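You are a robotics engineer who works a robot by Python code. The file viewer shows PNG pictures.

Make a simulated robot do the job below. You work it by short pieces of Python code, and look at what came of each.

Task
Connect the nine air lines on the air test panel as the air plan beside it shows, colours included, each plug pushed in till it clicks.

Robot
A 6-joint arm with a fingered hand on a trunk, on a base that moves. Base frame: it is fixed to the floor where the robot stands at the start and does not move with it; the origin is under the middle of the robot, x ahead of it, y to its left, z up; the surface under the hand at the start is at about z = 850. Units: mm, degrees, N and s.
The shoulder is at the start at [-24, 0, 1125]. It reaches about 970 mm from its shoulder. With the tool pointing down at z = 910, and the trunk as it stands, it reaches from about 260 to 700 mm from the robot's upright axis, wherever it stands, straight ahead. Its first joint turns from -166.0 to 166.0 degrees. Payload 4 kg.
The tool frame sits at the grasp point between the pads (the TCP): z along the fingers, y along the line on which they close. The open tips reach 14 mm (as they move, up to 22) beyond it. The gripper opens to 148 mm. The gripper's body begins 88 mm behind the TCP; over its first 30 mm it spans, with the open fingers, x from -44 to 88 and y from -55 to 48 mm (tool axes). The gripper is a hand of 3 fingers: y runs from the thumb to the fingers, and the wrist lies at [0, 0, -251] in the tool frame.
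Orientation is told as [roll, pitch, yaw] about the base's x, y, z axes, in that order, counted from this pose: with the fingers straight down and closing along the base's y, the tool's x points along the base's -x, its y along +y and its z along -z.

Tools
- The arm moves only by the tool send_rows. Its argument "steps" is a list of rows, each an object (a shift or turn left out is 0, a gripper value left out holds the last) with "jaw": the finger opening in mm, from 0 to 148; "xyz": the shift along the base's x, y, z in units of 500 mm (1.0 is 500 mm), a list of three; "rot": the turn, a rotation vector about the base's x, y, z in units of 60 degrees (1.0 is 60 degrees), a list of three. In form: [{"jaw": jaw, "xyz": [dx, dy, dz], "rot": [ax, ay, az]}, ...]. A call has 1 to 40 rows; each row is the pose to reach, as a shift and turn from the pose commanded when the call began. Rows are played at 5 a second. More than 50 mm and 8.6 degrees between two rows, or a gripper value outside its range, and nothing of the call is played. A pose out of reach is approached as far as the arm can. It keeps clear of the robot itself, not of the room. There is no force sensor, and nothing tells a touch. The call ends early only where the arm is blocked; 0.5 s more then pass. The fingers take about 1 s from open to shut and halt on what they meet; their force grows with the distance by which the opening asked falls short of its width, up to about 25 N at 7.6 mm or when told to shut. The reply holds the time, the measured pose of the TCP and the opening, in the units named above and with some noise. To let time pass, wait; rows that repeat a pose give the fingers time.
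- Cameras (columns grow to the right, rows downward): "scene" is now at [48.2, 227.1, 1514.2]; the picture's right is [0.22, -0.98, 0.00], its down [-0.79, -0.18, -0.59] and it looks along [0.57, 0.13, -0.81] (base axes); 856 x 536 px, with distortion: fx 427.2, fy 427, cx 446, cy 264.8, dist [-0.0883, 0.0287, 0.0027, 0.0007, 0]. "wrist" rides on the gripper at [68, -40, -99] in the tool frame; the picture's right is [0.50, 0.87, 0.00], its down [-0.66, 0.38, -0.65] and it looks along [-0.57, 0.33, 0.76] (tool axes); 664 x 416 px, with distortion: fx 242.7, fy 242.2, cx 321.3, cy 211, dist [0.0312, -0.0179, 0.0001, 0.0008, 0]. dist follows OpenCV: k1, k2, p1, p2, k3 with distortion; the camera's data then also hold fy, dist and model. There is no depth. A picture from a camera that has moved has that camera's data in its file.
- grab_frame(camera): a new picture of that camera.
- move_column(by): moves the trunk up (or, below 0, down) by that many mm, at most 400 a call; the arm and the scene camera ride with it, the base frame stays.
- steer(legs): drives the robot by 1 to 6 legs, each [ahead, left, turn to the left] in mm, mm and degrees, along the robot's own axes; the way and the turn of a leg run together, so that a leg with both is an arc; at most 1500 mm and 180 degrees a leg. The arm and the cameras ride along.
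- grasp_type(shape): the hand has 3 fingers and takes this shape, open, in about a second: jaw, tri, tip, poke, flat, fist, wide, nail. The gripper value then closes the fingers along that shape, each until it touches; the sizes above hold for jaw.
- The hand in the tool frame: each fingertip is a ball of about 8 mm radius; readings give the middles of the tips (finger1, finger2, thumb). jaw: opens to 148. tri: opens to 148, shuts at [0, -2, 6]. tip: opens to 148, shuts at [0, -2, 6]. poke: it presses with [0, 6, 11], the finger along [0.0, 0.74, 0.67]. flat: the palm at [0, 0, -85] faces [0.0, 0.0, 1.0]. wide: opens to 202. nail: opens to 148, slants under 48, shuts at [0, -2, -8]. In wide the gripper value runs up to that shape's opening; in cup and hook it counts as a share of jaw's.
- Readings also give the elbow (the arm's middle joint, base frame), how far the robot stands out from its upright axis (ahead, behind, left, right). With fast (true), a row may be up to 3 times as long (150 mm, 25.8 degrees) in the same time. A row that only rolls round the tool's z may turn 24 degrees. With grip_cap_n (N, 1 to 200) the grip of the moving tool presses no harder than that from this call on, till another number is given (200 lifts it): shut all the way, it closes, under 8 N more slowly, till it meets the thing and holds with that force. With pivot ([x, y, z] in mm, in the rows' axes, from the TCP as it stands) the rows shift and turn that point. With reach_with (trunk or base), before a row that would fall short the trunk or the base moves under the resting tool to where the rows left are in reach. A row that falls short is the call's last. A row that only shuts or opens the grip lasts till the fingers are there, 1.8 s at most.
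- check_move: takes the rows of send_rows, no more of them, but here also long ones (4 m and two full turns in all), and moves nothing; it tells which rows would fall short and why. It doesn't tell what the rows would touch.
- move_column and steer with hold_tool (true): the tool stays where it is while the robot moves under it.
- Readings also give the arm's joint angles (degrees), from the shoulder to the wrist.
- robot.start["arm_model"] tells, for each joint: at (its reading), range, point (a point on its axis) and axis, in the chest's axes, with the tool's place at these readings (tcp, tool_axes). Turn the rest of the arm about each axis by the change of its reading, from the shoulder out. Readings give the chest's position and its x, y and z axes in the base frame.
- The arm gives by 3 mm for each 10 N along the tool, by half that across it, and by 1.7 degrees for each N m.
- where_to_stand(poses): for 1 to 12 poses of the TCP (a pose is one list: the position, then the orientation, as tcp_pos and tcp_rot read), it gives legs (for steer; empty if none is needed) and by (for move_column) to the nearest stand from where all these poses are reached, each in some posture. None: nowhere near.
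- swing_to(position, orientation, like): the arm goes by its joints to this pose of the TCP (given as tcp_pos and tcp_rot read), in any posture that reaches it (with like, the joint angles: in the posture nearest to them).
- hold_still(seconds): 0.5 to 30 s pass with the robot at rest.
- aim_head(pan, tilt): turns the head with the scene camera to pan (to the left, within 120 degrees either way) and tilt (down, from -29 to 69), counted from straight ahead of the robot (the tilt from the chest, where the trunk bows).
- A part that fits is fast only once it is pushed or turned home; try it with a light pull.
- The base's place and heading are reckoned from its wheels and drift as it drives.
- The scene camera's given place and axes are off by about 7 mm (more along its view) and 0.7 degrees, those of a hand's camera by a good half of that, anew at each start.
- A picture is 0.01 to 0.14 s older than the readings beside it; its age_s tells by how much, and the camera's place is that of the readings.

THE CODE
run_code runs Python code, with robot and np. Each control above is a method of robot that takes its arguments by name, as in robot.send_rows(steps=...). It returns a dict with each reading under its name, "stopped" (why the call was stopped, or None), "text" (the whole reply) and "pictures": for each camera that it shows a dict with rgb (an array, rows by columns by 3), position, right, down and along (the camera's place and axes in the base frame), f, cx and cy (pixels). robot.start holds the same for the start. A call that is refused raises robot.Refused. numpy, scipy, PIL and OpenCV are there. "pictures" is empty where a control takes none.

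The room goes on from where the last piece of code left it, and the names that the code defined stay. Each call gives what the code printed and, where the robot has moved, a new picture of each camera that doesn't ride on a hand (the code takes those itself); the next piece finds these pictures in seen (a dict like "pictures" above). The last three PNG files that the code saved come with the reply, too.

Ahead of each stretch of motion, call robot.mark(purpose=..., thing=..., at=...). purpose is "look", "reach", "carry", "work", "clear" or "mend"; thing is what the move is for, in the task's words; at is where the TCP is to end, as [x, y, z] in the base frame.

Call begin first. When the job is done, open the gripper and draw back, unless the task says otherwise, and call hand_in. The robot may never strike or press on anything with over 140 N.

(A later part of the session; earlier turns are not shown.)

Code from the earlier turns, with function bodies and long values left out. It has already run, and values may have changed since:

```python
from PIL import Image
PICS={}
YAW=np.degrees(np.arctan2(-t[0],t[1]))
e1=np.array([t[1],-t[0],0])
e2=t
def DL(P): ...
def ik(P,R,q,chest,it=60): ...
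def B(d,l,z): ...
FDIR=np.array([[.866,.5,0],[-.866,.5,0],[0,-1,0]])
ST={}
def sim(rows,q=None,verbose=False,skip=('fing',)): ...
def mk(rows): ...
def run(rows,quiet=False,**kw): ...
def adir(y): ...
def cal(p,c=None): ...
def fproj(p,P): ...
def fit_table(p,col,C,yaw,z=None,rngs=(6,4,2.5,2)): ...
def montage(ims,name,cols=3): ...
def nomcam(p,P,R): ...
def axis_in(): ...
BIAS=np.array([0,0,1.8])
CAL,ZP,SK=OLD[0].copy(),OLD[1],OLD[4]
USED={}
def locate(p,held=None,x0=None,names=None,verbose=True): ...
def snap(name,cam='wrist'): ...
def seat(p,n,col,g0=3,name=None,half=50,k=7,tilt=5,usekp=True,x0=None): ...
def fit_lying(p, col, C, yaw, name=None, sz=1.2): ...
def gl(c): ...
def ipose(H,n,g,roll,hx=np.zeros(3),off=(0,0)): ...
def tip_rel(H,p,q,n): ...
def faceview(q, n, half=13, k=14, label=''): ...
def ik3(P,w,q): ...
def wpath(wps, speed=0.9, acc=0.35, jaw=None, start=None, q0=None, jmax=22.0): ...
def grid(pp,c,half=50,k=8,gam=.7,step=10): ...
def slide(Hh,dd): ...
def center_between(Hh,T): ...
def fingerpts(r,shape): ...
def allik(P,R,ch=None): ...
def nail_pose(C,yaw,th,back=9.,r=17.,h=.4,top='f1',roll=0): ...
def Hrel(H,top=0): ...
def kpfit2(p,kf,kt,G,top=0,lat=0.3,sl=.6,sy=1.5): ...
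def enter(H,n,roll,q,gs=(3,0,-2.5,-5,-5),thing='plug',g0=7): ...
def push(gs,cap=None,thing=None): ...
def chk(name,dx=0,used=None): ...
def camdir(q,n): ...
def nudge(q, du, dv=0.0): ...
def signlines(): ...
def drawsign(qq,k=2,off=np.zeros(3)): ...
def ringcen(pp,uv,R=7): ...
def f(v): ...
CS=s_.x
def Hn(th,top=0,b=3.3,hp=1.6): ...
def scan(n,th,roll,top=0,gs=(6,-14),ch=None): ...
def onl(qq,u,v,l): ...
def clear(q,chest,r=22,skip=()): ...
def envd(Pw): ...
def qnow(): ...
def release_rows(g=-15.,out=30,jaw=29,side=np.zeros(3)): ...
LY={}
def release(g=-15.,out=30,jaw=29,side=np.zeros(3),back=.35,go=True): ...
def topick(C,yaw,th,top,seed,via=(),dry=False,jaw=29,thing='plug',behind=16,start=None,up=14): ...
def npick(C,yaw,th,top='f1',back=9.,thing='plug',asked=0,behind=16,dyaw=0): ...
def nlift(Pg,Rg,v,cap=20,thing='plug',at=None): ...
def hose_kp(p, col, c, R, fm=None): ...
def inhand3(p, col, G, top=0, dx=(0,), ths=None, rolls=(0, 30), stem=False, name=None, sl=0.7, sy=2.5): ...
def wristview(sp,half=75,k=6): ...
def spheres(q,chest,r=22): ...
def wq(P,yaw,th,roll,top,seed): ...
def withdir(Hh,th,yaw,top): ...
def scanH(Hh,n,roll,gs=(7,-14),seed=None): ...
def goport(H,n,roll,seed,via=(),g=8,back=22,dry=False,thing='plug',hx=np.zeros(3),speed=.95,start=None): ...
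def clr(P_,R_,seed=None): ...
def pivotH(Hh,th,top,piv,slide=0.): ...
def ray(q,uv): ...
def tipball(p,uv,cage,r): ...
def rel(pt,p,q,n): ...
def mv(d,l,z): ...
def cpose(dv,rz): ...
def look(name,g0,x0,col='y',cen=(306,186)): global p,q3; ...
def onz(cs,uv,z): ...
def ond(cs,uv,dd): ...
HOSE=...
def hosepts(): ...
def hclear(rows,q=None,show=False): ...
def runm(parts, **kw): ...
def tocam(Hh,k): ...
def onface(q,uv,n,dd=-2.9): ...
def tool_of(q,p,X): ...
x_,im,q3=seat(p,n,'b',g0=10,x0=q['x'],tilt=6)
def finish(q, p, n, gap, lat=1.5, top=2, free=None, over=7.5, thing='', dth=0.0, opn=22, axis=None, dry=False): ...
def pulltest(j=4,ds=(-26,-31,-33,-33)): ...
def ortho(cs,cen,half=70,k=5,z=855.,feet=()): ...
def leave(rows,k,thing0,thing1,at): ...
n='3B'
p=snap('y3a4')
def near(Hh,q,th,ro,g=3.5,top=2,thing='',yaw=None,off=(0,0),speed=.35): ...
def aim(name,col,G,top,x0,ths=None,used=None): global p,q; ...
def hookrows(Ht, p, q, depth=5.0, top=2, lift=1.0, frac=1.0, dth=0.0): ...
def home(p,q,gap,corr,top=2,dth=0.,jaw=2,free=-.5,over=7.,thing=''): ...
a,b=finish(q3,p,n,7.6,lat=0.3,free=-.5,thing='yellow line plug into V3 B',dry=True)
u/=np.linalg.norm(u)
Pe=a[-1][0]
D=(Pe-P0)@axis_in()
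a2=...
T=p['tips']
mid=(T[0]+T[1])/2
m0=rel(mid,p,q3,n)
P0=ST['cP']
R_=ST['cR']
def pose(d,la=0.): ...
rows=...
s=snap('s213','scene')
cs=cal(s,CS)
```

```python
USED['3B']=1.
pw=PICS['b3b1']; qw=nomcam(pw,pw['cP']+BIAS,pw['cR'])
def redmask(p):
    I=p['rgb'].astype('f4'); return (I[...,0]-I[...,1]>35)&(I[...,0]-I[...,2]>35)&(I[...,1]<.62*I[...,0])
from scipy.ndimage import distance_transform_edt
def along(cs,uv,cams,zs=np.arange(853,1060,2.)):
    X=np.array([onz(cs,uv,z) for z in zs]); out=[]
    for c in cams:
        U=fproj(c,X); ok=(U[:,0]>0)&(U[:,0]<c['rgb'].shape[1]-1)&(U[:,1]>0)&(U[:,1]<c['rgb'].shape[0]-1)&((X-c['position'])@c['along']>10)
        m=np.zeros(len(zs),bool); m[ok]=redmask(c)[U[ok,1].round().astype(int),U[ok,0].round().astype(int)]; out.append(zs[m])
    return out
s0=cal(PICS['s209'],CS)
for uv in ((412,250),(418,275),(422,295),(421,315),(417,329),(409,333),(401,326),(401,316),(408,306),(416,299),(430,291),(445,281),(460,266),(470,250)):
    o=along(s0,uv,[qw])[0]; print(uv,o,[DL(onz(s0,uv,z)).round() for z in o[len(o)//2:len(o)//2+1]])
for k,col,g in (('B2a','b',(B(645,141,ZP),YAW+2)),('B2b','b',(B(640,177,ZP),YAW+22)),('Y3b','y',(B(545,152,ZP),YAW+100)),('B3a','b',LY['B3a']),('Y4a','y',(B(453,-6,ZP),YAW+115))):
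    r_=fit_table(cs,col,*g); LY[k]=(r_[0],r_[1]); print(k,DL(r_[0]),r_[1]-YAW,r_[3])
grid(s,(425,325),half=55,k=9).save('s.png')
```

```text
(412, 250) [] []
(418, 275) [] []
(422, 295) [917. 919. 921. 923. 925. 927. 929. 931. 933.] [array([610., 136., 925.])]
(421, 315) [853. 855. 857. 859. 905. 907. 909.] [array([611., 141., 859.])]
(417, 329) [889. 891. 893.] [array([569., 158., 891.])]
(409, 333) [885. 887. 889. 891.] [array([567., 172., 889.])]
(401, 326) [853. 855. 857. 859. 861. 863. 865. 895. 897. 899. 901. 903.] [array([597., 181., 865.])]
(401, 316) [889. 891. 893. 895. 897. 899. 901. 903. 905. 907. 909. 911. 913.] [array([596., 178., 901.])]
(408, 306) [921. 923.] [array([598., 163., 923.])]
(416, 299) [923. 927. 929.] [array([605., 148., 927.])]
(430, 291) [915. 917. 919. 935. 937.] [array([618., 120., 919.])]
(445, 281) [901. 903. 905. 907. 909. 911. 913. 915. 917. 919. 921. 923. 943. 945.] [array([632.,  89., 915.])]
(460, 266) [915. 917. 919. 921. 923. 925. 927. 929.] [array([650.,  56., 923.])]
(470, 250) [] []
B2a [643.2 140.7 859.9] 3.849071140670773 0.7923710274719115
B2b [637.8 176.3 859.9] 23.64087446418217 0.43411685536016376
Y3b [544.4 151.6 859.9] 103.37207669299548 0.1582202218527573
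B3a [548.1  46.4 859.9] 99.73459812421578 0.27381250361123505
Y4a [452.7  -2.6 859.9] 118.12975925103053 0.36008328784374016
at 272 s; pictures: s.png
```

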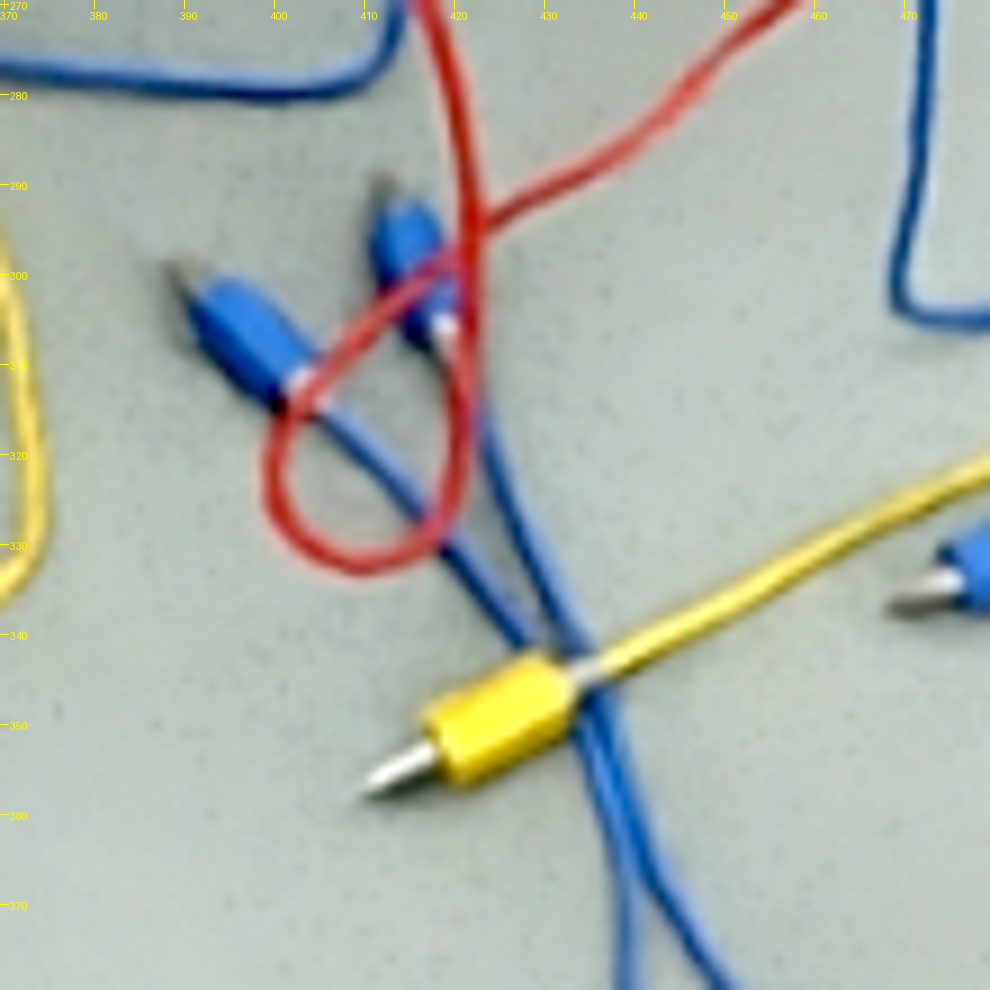

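```python
HOSE['AIR']=[(722,134,1068),(695,134,1040),(665,135,995),(640,136,960),(610,136,925),(588,148,905),(569,158,891),(567,172,889),(585,180,897),(598,163,922),(618,120,919),(650,56,923),(700,10,925)]
C,yw=LY['Y3b']
for top,ti in (('f1',0),('th',2)):
    Pg,Rg=nail_pose(C,yw,39,back=8,top=top); qs=allik(Pg,Rg); print(top,[q_.round() for q_ in qs]); hclear([(Pg,Rg,27)],qs[0])
    for nn in ('SB','SA','GB','GA'):
        for th in (38,42):
            for r in (-5,0,8): print('  ',nn,th,r,scan(nn,th,r,ti,gs=(5,-7)))
```

```text
f1 [array([-14.,  39., 110.,  50.,  49., -89.]), array([ -14.,   39.,  110., -130.,  -49.,   91.])]
hoses {'LA': (48, 'fing5b', 0), 'AIR': (17, 'fing1a', 0), '2A': (135, 'hand-110', 0)}
   SB 38 -5 ((16, 'sign', 'hand-130'), [33, 56, 34, 39, 65, 2])
   SB 38 0 ((17, 'sign', 'hand-130'), [32, 52, 43, 38, 57, -2])
   SB 38 8 ((16, 'sign', 'hand-130'), [31, 46, 53, 36, 46, -7])
   SB 42 -5 ((9, 'sign', 'hand-130'), [34, 53, 42, 45, 60, -4])
   SB 42 0 ((9, 'sign', 'hand-130'), [33, 50, 49, 44, 53, -9])
   SB 42 8 ((9, 'sign', 'hand-130'), [32, 45, 57, 44, 43, -15])
   SA 38 -5 ((17, 'sign', 'hand-130'), [29, 41, 63, 43, 51, -5])
   SA 38 0 ((17, 'sign', 'hand-130'), [27, 39, 67, 42, 45, -7])
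   SA 38 8 ((17, 'sign', 'hand-130'), [26, 36, 73, 39, 36, -10])
   SA 42 -5 ((10, 'sign', 'hand-130'), [29, 40, 67, 50, 48, -11])
   SA 42 0 ((10, 'sign', 'hand-130'), [28, 38, 71, 49, 43, -14])
   SA 42 8 ((10, 'sign', 'hand-130'), [26, 35, 76, 49, 34, -19])
   GB 38 -5 ((18, 'sign', 'hand-130'), [24, 33, 78, 46, 43, -6])
   GB 38 0 ((18, 'sign', 'hand-130'), [22, 31, 81, 44, 38, -7])
   GB 38 8 ((18, 'sign', 'hand-130'), [20, 29, 85, 40, 29, -8])
   GB 42 -5 ((10, 'sign', 'hand-130'), [24, 32, 81, 54, 40, -14])
   GB 42 0 ((11, 'sign', 'hand-130'), [23, 30, 84, 53, 35, -17])
   GB 42 8 ((10, 'sign', 'hand-130'), [21, 28, 88, 52, 27, -21])
   GA 38 -5 ((19, 'sign', 'hand-130'), [17, 26, 90, 48, 35, -5])
   GA 38 0 ((19, 'sign', 'hand-130'), [15, 24, 92, 45, 30, -5])
   GA 38 8 ((20, 'sign', 'hand-130'), [13, 23, 95, 38, 21, -2])
   GA 42 -5 ((11, 'sign', 'hand-130'), [18, 25, 93, 58, 33, -16])
   GA 42 0 ((11, 'sign', 'hand-130'), [16, 24, 95, 57, 27, -17])
   GA 42 8 ((12, 'sign', 'hand-130'), [14, 22, 99, 55, 19, -19])
th [array([-14.,  39., 110.,  50.,  49.,  31.])]
hoses {'LA': (48, 'fing5a', 0), 'AIR': (-2, 'cam', 0), '2A': (135, 'hand-110', 0)}
   SB 38 -5 ((16, 'sign', 'hand-130'), [33, 56, 34, 39, 65, 122])
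   SB 38 0 ((17, 'sign', 'hand-130'), [32, 52, 43, 38, 57, 118])
   SB 38 8 ((16, 'sign', 'hand-130'), [31, 46, 53, 36, 47, 113])
   SB 42 -5 ((9, 'sign', 'hand-130'), [34, 53, 42, 45, 60, 116])
   SB 42 0 ((9, 'sign', 'hand-130'), [33, 50, 49, 44, 53, 111])
   SB 42 8 ((9, 'sign', 'hand-130'), [32, 45, 57, 44, 43, 105])
   SA 38 -5 ((17, 'sign', 'hand-130'), [29, 41, 63, 43, 51, 115])
   SA 38 0 ((17, 'sign', 'hand-130'), [27, 39, 67, 42, 45, 113])
   SA 38 8 ((17, 'sign', 'hand-130'), [26, 36, 73, 39, 36, 110])
   SA 42 -5 ((10, 'sign', 'hand-130'), [29, 40, 67, 50, 48, 109])
   SA 42 0 ((10, 'sign', 'hand-130'), [28, 38, 71, 49, 43, 106])
   SA 42 8 ((10, 'sign', 'hand-130'), [26, 35, 76, 49, 34, 101])
   GB 38 -5 ((18, 'sign', 'hand-130'), [24, 33, 78, 46, 43, 114])
   GB 38 0 ((18, 'sign', 'hand-130'), [22, 31, 81, 44, 38, 113])
   GB 38 8 ((18, 'sign', 'hand-130'), [20, 29, 85, 40, 29, 112])
   GB 42 -5 ((10, 'sign', 'hand-130'), [24, 32, 81, 54, 40, 106])
   GB 42 0 ((11, 'sign', 'hand-130'), [23, 30, 84, 53, 35, 103])
   GB 42 8 ((10, 'sign', 'hand-130'), [21, 28, 88, 52, 27, 99])
   GA 38 -5 ((19, 'sign', 'hand-130'), [17, 26, 90, 48, 35, 115])
   GA 38 0 ((19, 'sign', 'hand-130'), [15, 24, 92, 45, 30, 115])
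   GA 38 8 ((20, 'sign', 'hand-130'), [13, 23, 95, 38, 21, 118])
   GA 42 -5 ((11, 'sign', 'hand-130'), [18, 25, 93, 58, 33, 104])
   GA 42 0 ((11, 'sign', 'hand-130'), [16, 24, 95, 57, 27, 103])
   GA 42 8 ((12, 'sign', 'hand-130'), [13, 22, 99, 55, 19, 100])
at 272 s; pictures: none, as the robot has not moved
```

```python
Pg,Rg=nail_pose(C,yw,39,back=8,top='th'); Pa=Pg+[0,0,17]; qa=ik(Pa,Rg,[-14,39,110,50,49,31],ST['ch'])[0]
P0=ST['cP']; R0_=ST['cR']; zt=R0_[:,2]
rel_rows=[(P0+u*1.5-axis_in()*1,R0_,17),(P0+u*11-axis_in()*7,R0_,22)]
vv=[(B(690,-245,958),[0,0,0,14,-54,102]),(B(640,-175,990),[0,0,0,26,-36,100]),(B(555,-65,990),[0,0,0,38,0,88]),(B(512,60,955),None),(Pa+[0,0,24]-adir(yw)*10-e1*16,qa+[0,0,0,-1,-3,4]),(Pa,qa)]
rows=rel_rows+wpath(vv,jaw=27,start=rel_rows[-1][:2],speed=.97,acc=.4); rows[-1]=(Pa,Rg,27)
sim(rows,skip=('fing0','fing1','fing2')); hclear(rows)
leave(rows,2,'yellow line plug at V3 B','free plug of the V3 B line',Pg)
p=snap('y3b1'); r_=fit_lying(p,'y',C,yw,'a.png',sz=.6); Image.fromarray(p['rgb']).resize((1328,832),Image.BICUBIC).save('w.png')
```

```text
rows 20 end q [-13.7  37.  110.5  49.1  49.9  32.7] max dq 10 max err 0.0 clear (18, 'manif', 'fing3t', 0)
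hoses {'LA': (54, 'hand-110', 19), 'AIR': (8, 'cam', 19), '2A': (49, 'fing4t', 2)}
t 277.3 tcp [542.3 156.7 877.9] err [-1.3  1.4  3.5] rot err 0.28 open 27.4 q [-13.8  36.8 110.5  49.   50.2  32.9]
plug [547.4 150.3 861.9] yaw 98.8 edges 64 16 True rms 0.26
at 277 s; pictures: scene, a.png, w.png
```

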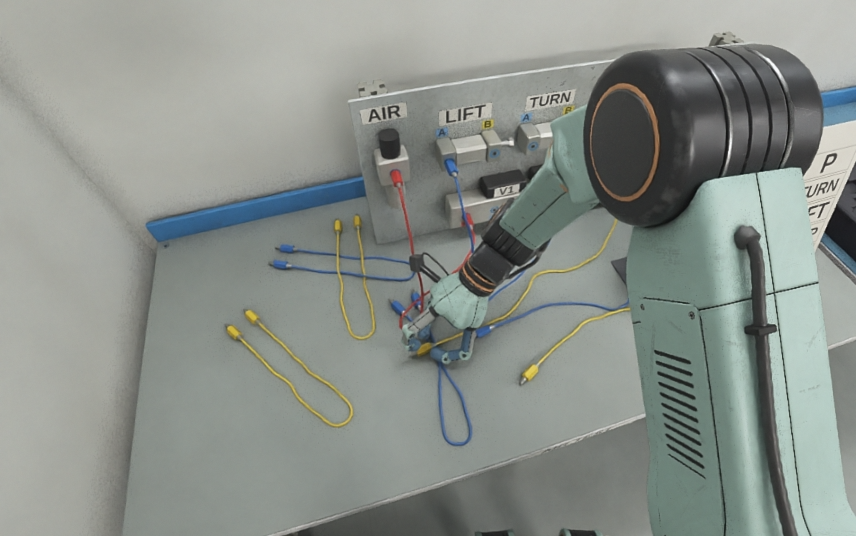

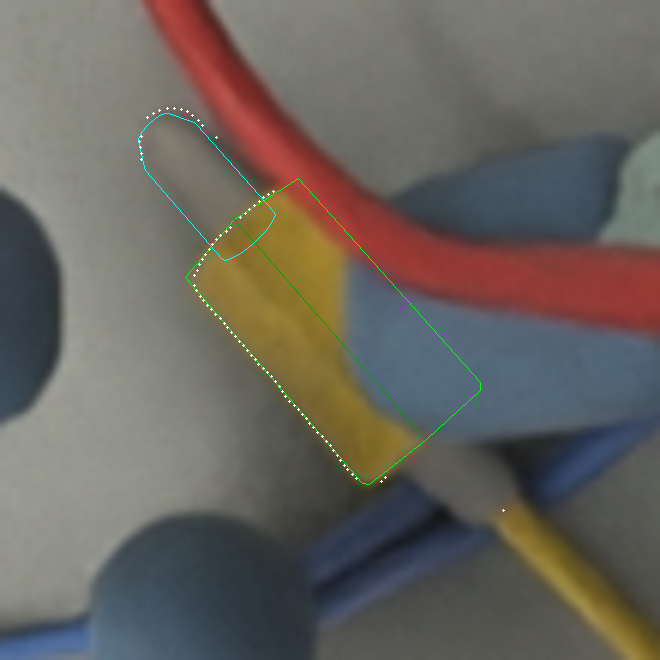

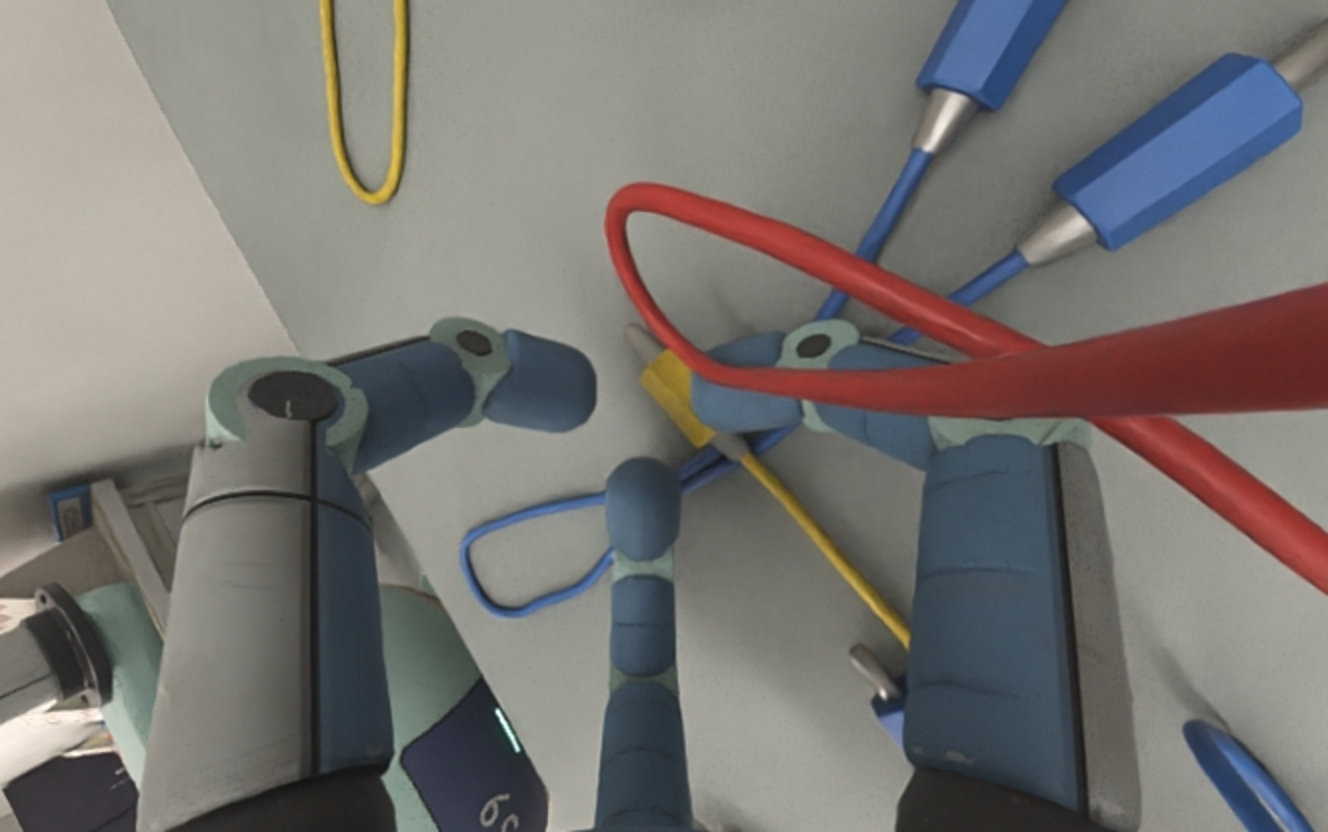

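```python
C,yw=B(546.8,150.5,ZP+.3),YAW+100
Pg,Rg,H0=npick(C,yw,39,'th',back=7.6,thing='free plug of the V3 B line',asked=8,behind=2,dyaw=1.5)
p=snap('y3b2'); Hc,im=inhand4(p,'y',H0,2,ths=(38,46),sy=5)
montage([im,grid(p,(322,190),half=50,k=7)],'a.png',2); Image.fromarray(p['rgb']).resize((1328,832),Image.BICUBIC).save('w.png')
```

```text
t 279.1 tcp [546.3 154.5 860. ] err [ 0.3 -0.2  3.9] rot err 0.42 open 13.5 q [-13.5  38.6 110.8  51.9  47.9  30.9]
closed [ 16.1   7.8  -9.6 -12.2   5.6  -8.1  -0.1 -13.   -8.9]
fit c [-0.1 -3.5 -2.7] yaw -7.4 th 41.0 tip [19.9 -7.  14.7] tips [ -8.6 -13.7   1.7  -9.7  14.5  -1.1   5.3   5.8  12.7] score [39, 34, 32, 28]
at 279 s; pictures: scene, a.png, w.png
```

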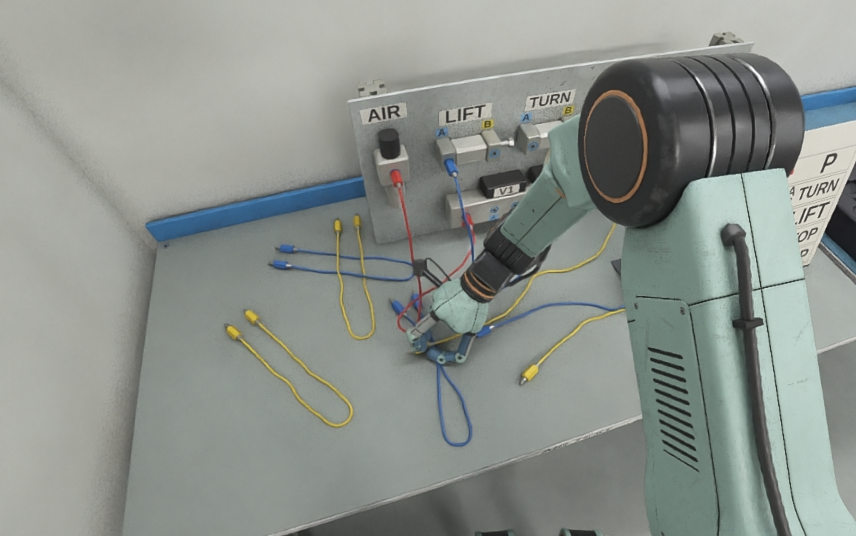

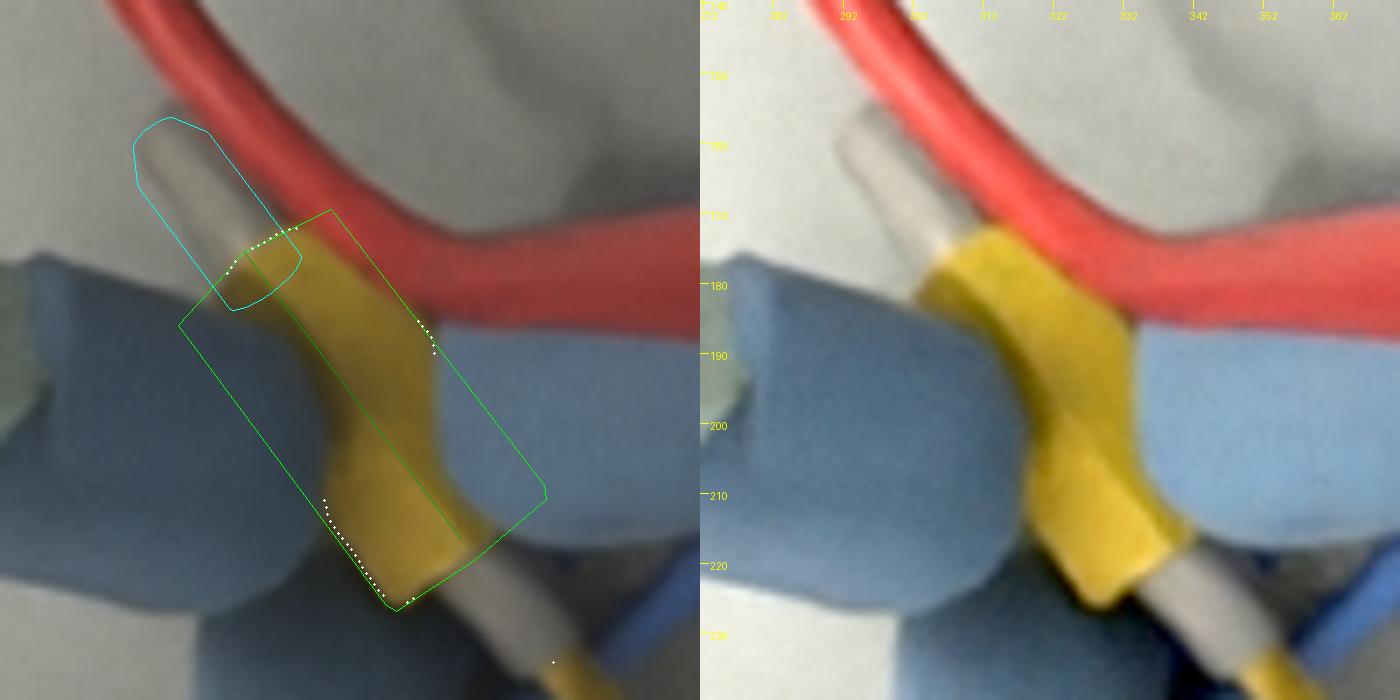

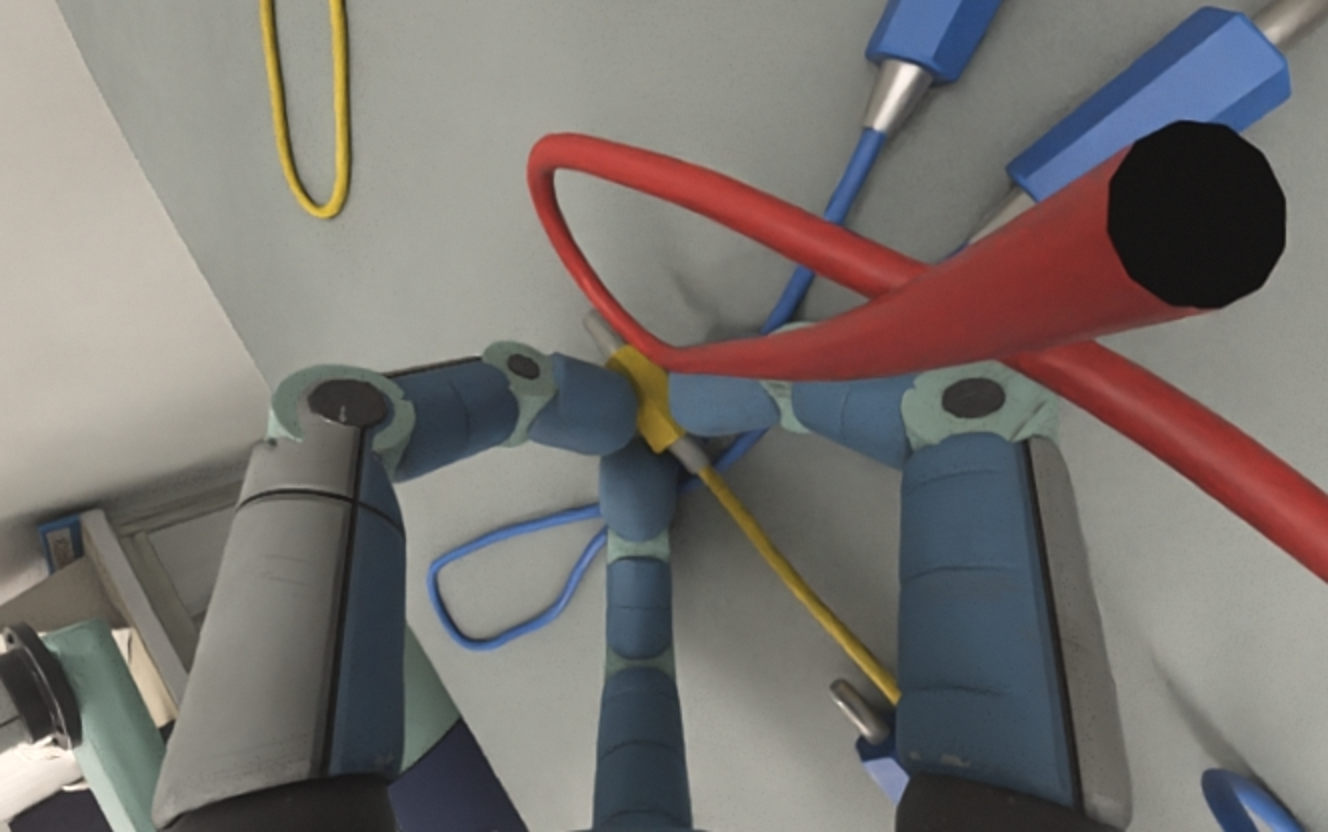

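```python
n='SB'; ro=3; Hq=withdir(Hn(38,2,b=3.5),38,0,2)
q0=qnow(); P0=ST['cP']; st=(P0+[0,0,4],ST['cR'])
P1,R1=ipose(Hq,n,11,ro); q1=ik(P1,R1,[32,52,43,38,57,118],ST['ch'])[0]; print(DL(P1),q1)
via=[(P0+B(-10,-3,16),q0),(B(512,105,915),None),(B(520,10,985),[0,0,0,48,36,60]),(B(610,-110,1075),[0,0,0,40,24,100]),(B(695,-250,1125),[0,0,0,38,30,116]),(B(712,-400,1118),[0,0,0,38,46,118]),(P1+B(2,6,20),q1)]
rows=goport(Hq,n,ro,q1,via=via,back=0,g=11,dry=2,start=st); hclear([(a,b,12) for a,b,_ in rows[2:]])
chk_=robot.check_move(steps=mk(rows)); print(chk_['text'][:600])
```

```text
[ 714.4 -485.2 1066.4] [ 32.2  48.5  48.9  37.8  52.6 114.5]
0 [535.3 151.3 873. ] [-13.   36.  113.5  51.7  47.9  31. ] 0.0 3 (14, 'table', 'fing1b')
1 [521.2 134.3 891.8] [-11.3  31.1 118.3  51.2  46.2  34.8] 0.0 5 (33, 'table', 'fing1a')
2 [512.4 110.4 910.6] [ -8.9  25.8 122.6  50.5  43.9  40.8] 0.0 6 (52, 'table', 'fing1a')
3 [512.6  83.3 932.1] [ -6.2  20.4 125.6  49.8  41.6  46.3] 0.0 5 (74, 'table', 'fing1a')
4 [514.7  54.4 953.1] [ -3.3  15.5 127.8  49.2  39.5  51.2] 0.0 5 (97, 'table', 'fing1a')
5 [517.8  26.4 973.1] [ -0.5  11.  129.4  48.5  37.4  56.4] 0.0 5 (117, 'table', 'fing1b')
6 [522.1   1.  991.9] [  1.7   7.2 130.3  47.6  35.1  62.4] 0.0 6 (135, 'table', 'fing1b')
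7 [ 533.2  -21.1 1009.8] [  2.7   4.5 130.   46.2  32.5  69.7] 0.0 7 (153, 'table', 'fing1b')
8 [ 549.5  -41.8 1027.3] [  3.2   2.9 128.7  44.5  29.6  77.9] 0.0 8 (137, 'sign', 'fing5a')
9 [ 569.4  -62.9 1044.4] [  3.6   2.2 126.5  42.7  26.9  86.2] 0.0 8 (118, 'sign', 'fing4a')
10 [ 591.7  -86.8 1061.6] [  4.4   2.5 123.5  41.   24.8  94.4] 0.0 8 (95, 'sign', 'fing4a')
11 [ 616.  -118.6 1079.3] [  6.3   4.  119.   39.8  24.  101.5] 0.0 7 (66, 'sign', 'fing4a')
12 [ 641.7 -152.9 1096.8] [  8.6   6.5 113.2  39.   24.9 107.1] 0.0 6 (36, 'sign', 'fing4a')
13 [ 667.2 -188.3 1112.4] [ 11.    9.7 106.7  38.5  26.4 111.6] 0.0 7 (17, 'sign', 'fing5a')
14 [ 688.4 -227.9 1123.2] [ 13.8  13.5  99.6  38.1  28.7 115. ] 0.0 7 (30, 'sign', 'fing5a')
15 [ 699.  -272.8 1124.8] [ 17.3  17.8  92.9  38.   31.7 116.5] 0.0 7 (37, 'sign', 'hand-92')
16 [ 705.  -318.7 1123.4] [ 21.2  22.9  85.   38.   36.7 117.3] 0.0 8 (39, 'sign', 'fing5b')
17 [ 709.4 -364.8 1120.9] [ 24.8  28.5  75.9  38.   42.2 117.8] 0.0 9 (40, 'sign', 'hand-92')
18 [ 712.7 -410.7 1116.5] [ 28.   34.7  66.2  38.   47.  117.9] 0.0 10 (38, 'sign', 'hand-101')
19 [ 715.4 -454.9 1103.2] [ 30.7  41.7  56.   37.9  50.9 115.8] 0.0 10 (29, 'sign', 'hand-110')
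20 [ 716.2 -481.2 1082.7] [ 32.   46.9  49.6  37.8  52.5 114.5] 0.0 6 (18, 'sign', 'hand-110')
21 [ 714.4 -485.2 1066.4] [ 32.2  48.5  48.9  37.8  52.6 114.5] 0.0 2 (11, 'sign', 'hand-120')
rows 22 end q [ 32.2  48.5  48.9  37.8  52.6 114.5] max dq 10 max err 0.0 clear (11, 'sign', 'hand-120', 21)
hoses {'LA': (66, 'fing4a', 0), 'AIR': (66, 'fing1a', 0), '2A': (135, 'fing4a', 1)}
every row is in reach
fingertips at the last pose, as now bent (base frame): [[816.0, -275.0, 1072.0], [811.0, -249.0, 1071.0], [823.0, -257.0, 1083.0]]
at 279 s; pictures: scene
```

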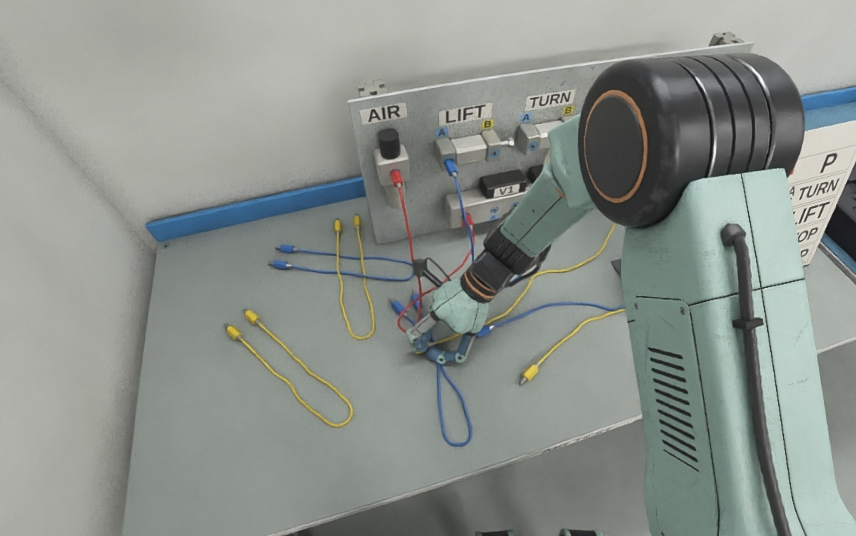

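```python
via[3]=(B(628,-105,1075),[0,0,0,40,25,100]); via[4]=(B(706,-240,1125),[0,0,0,38,31,116])
rows=goport(Hq,n,ro,q1,via=via,back=0,g=11,dry=1,start=st)
rows=[(st[0],st[1],8)]+rows
robot.mark(purpose='carry',thing='yellow line plug to STOP B',at=[float(v) for v in rows[-1][0]]); run(rows+[rows[-1]]*2,grip_cap_n=15); print(ST['tips'].ravel())
p=snap('y3b3'); H2,im=inhand4(p,'y',Hc,2,ths=(20,32,44,58),sy=4)
q=locate(p,held=H2); print(tip_rel(H2,p,q,n))
montage([im,grid(p,(312,186),half=50,k=7)],'a.png',2); Image.fromarray(p['rgb']).resize((1328,832),Image.BICUBIC).save('w.png')
```

```text
rows 22 end q [ 32.2  48.5  48.9  37.8  52.6 114.5] max dq 10 max err 0.0 clear (11, 'sign', 'hand-120', 21)
t 284.6 tcp [ 712.3 -485.  1068.2] err [-2.1  0.3  1.8] rot err 0.32 open 9.0 q [ 32.2  48.   49.6  38.   52.2 114.2]
[ 15.7   6.3  -6.5 -11.8   4.4  -6.6  -0.2  -8.  -10.7]
fit c [ 1.6 -3.8 -2.5] yaw -11.2 th 32.9 tip [23.6 -8.9 11.8] tips [ -6.3 -13.4   0.8 -10.2  13.8  -1.5   0.1   5.3   9.8] score [73, 73, 63, 62]
hand off [-2.5 -0.3  1.2  0.   0.  -0.1] sd [0.4 0.3 0.6] {'SA': 26, 'SB': 48} score 72
(array([-12.5,  -9. ,   6.4]), array([-11.7,   5.6,  64.9]))
at 285 s; pictures: scene, a.png, w.png
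```

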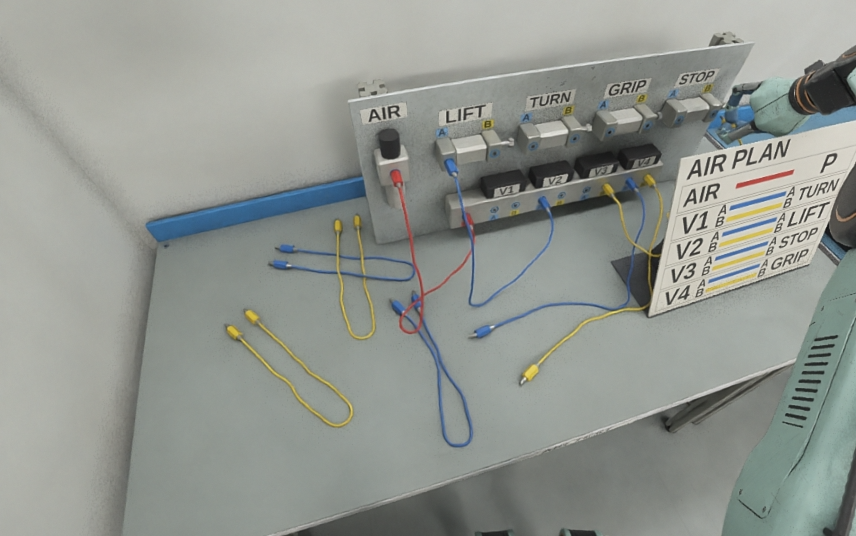

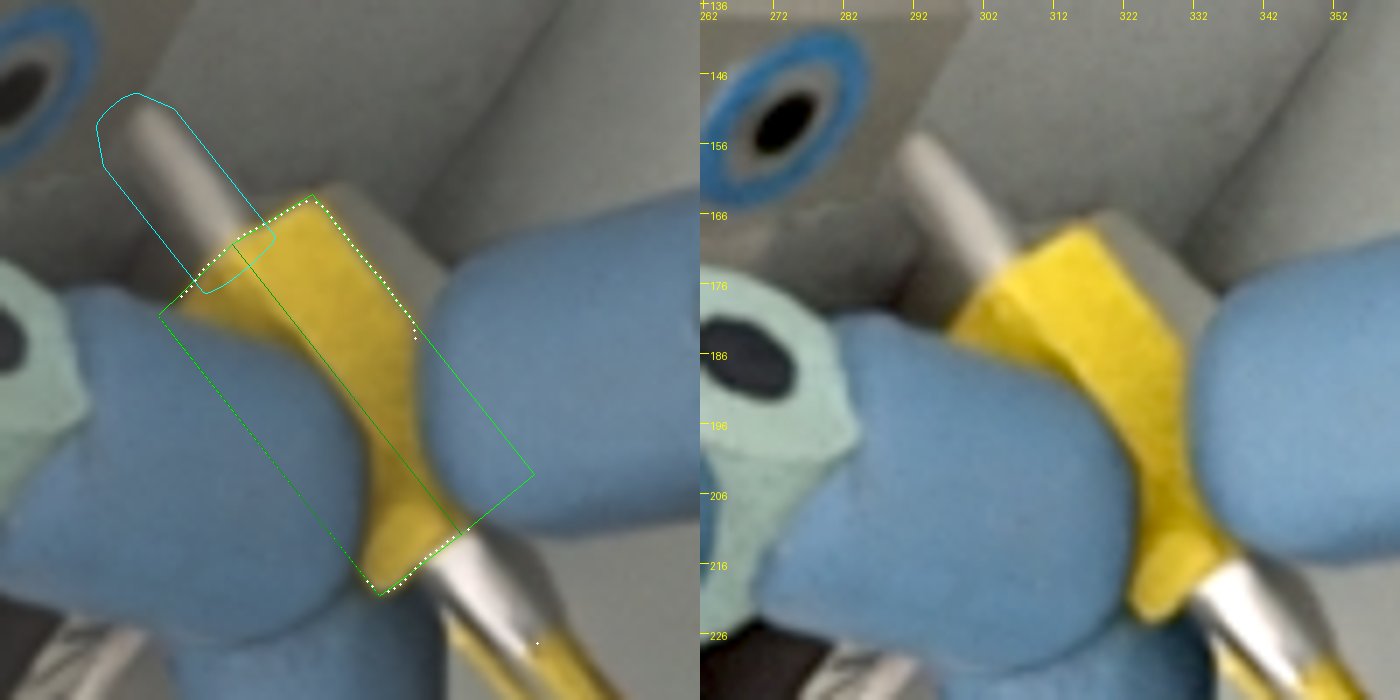

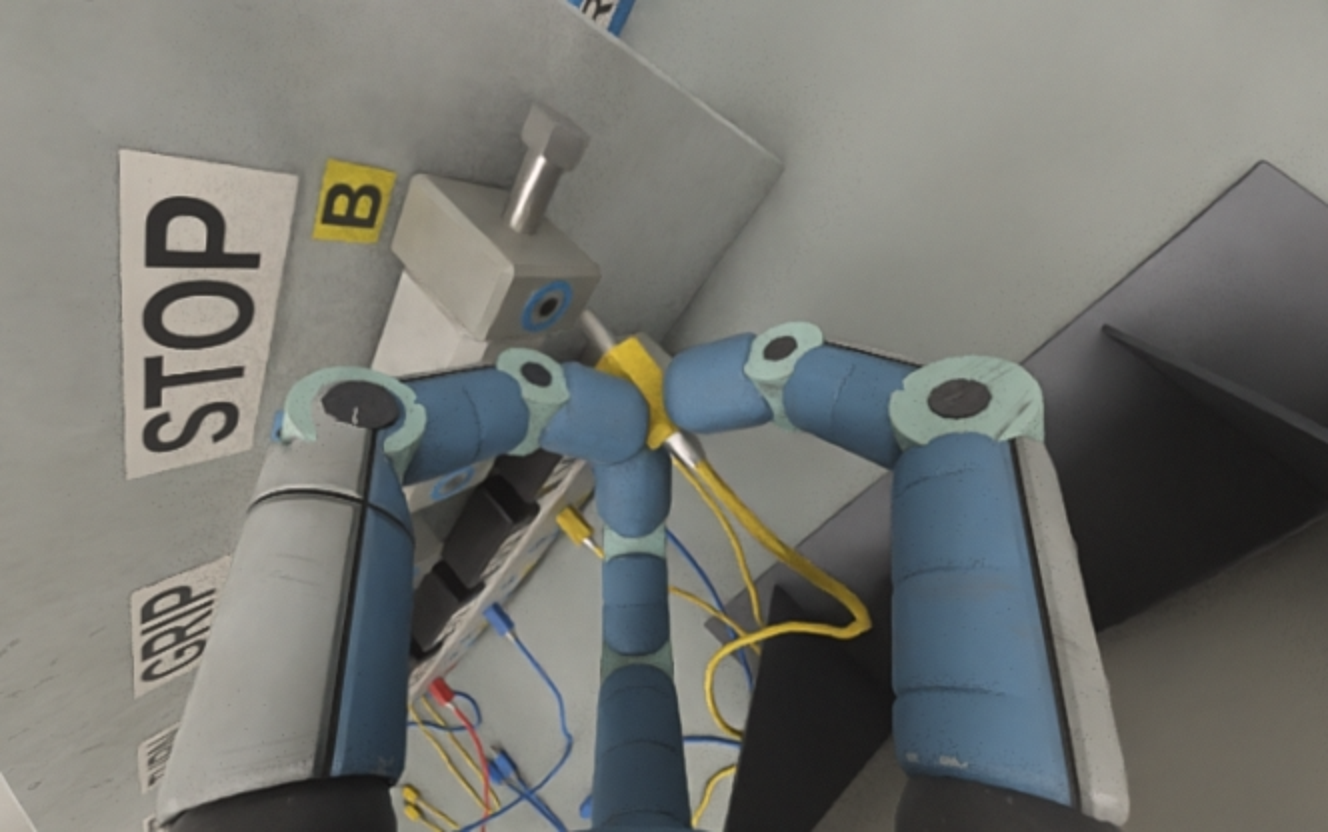

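```python
ro=6
near(H2,q,37,ro,g=4,thing='yellow line plug into STOP B',yaw=-8,speed=.4)
H4=aim('y3b4','y',H2,2,q['x'])
```

```text
turn 12.2 [(3, 'cyl', 'fing2t'), (18, 'sign', 'hand-130'), (46, 'panel', 'fing4t'), (99, 'manif', 'fing1b')]
t 285.9 tcp [ 721.6 -479.7 1061.5] err [-0.2  1.1  1.7] rot err 0.12 open 8.9 q [ 30.5  47.6  50.7  34.6  49.3 105.5]
[ 15.7   6.3  -6.5 -11.8   4.4  -6.6  -0.2  -8.  -10.7]
fit c [ 0.8 -3.2 -0.9] yaw -8.4 th 38.3 tip [21.5 -7.1 15.4] tips [ -7.1 -13.6   1.5  -9.7  13.8  -0.3  -0.9   4.7  11.7] score [64, 64, 63]
hand off [-3.1 -0.9  2.2  0.  -0.1 -0. ] sd [0.5 0.4 1. ] {'SB': 48} score 46
tip (array([-4.3,  0.5, -3.5]), array([-1.1, -1.1, -9.5]))
at 286 s; pictures: scene, a.png
```

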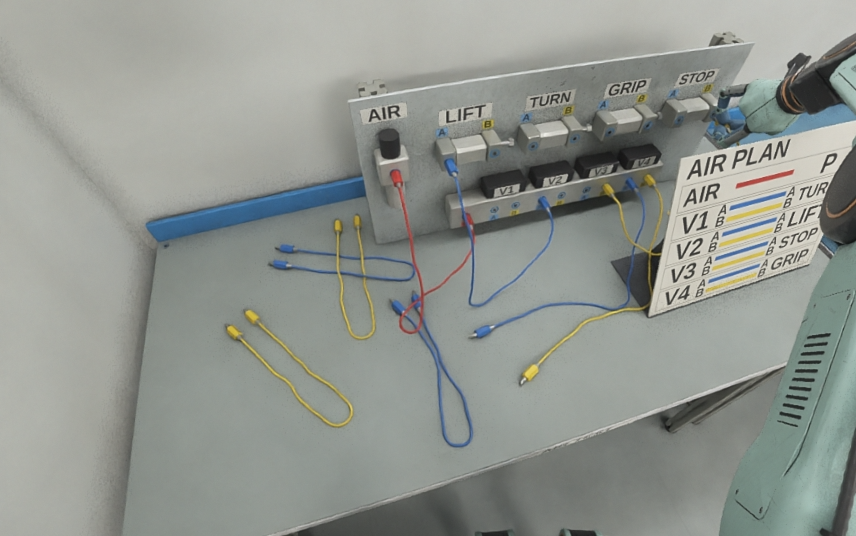

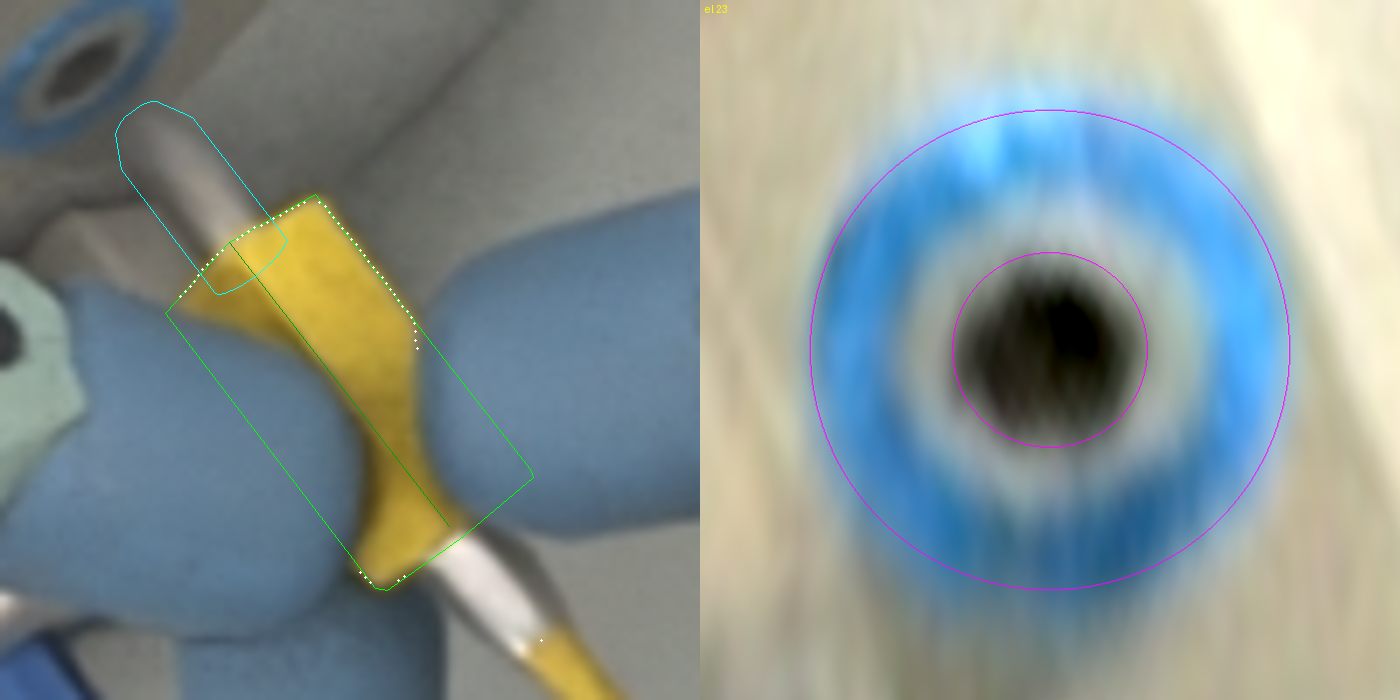

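```python
Ht=tocam(H4,3.); A,Bq=hookrows(Ht,p,q,depth=4.5); xfree=q['x'].copy()
rows=A+Bq; print(clr(*rows[-1][:2]))
robot.mark(purpose='work',thing='yellow line plug into STOP B',at=[float(v) for v in rows[-1][0]]); run(rows); print(ST['tips'].ravel())
def look2(name,g0,x0,col='y',cen=(312,186)):
    global p,q3
    p=snap(name); x_,im,q3=seat(p,n,col,g0=g0,x0=np.array(list(x0[:3])+[0,0,0.]),tilt=6)
    if 'W' in q3: print([rel(t,p,q3,n).round(1) for t in p['tips']])
    montage([im,grid(p,cen,half=50,k=7),faceview(q3,n,k=27).resize((700,700))],'a.png',3); return x_
x_=look2('y3b5',9,xfree)
```

```text
ball [-7.9 -0.5 -0.7] pinch off [-31.4   0.6   0.6]
[(-3, 'cyl', 'fing1t'), (28, 'sign', 'hand-140'), (36, 'panel', 'fing4t'), (94, 'manif', 'fing2b')]
t 287.6 tcp [ 731.9 -479.9 1061.6] err [-0.4  1.1  1.7] rot err 0.19 open 9.0 q [ 29.9  49.3  47.3  33.4  50.3 107.6]
[ 13.8   5.9  -8.3 -13.5   5.3  -7.7  -0.2  -8.  -10.7]
SB gap 14.5 yaw -1.5 pitch 4.3 roll -9 score 55 rings {'SA': 17, 'SB': 41} hand off [-2.4  0.1  0.1]
[array([-28.1,  -9.2,  -0.4]), array([-30.9,  17.3,  -6.4]), array([-20.3,   7.7,   6.3])]
at 288 s; pictures: scene
```

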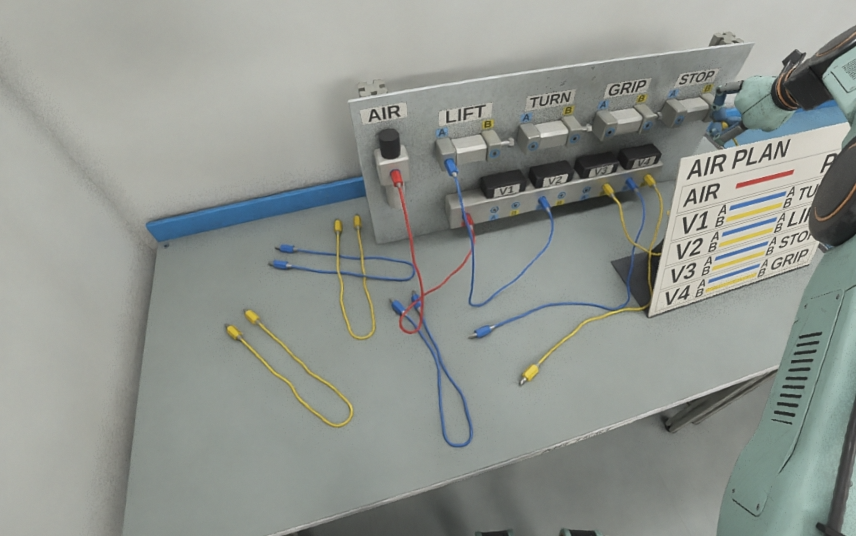

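```python
montage([grid(p,(305,186),half=50,k=7),faceview(q3,n,k=27).resize((700,700))],'a.png',2); Image.fromarray(p['rgb']).resize((1328,832),Image.BICUBIC).save('w.png')
```

```text
at 288 s; pictures: a.png, w.png
```

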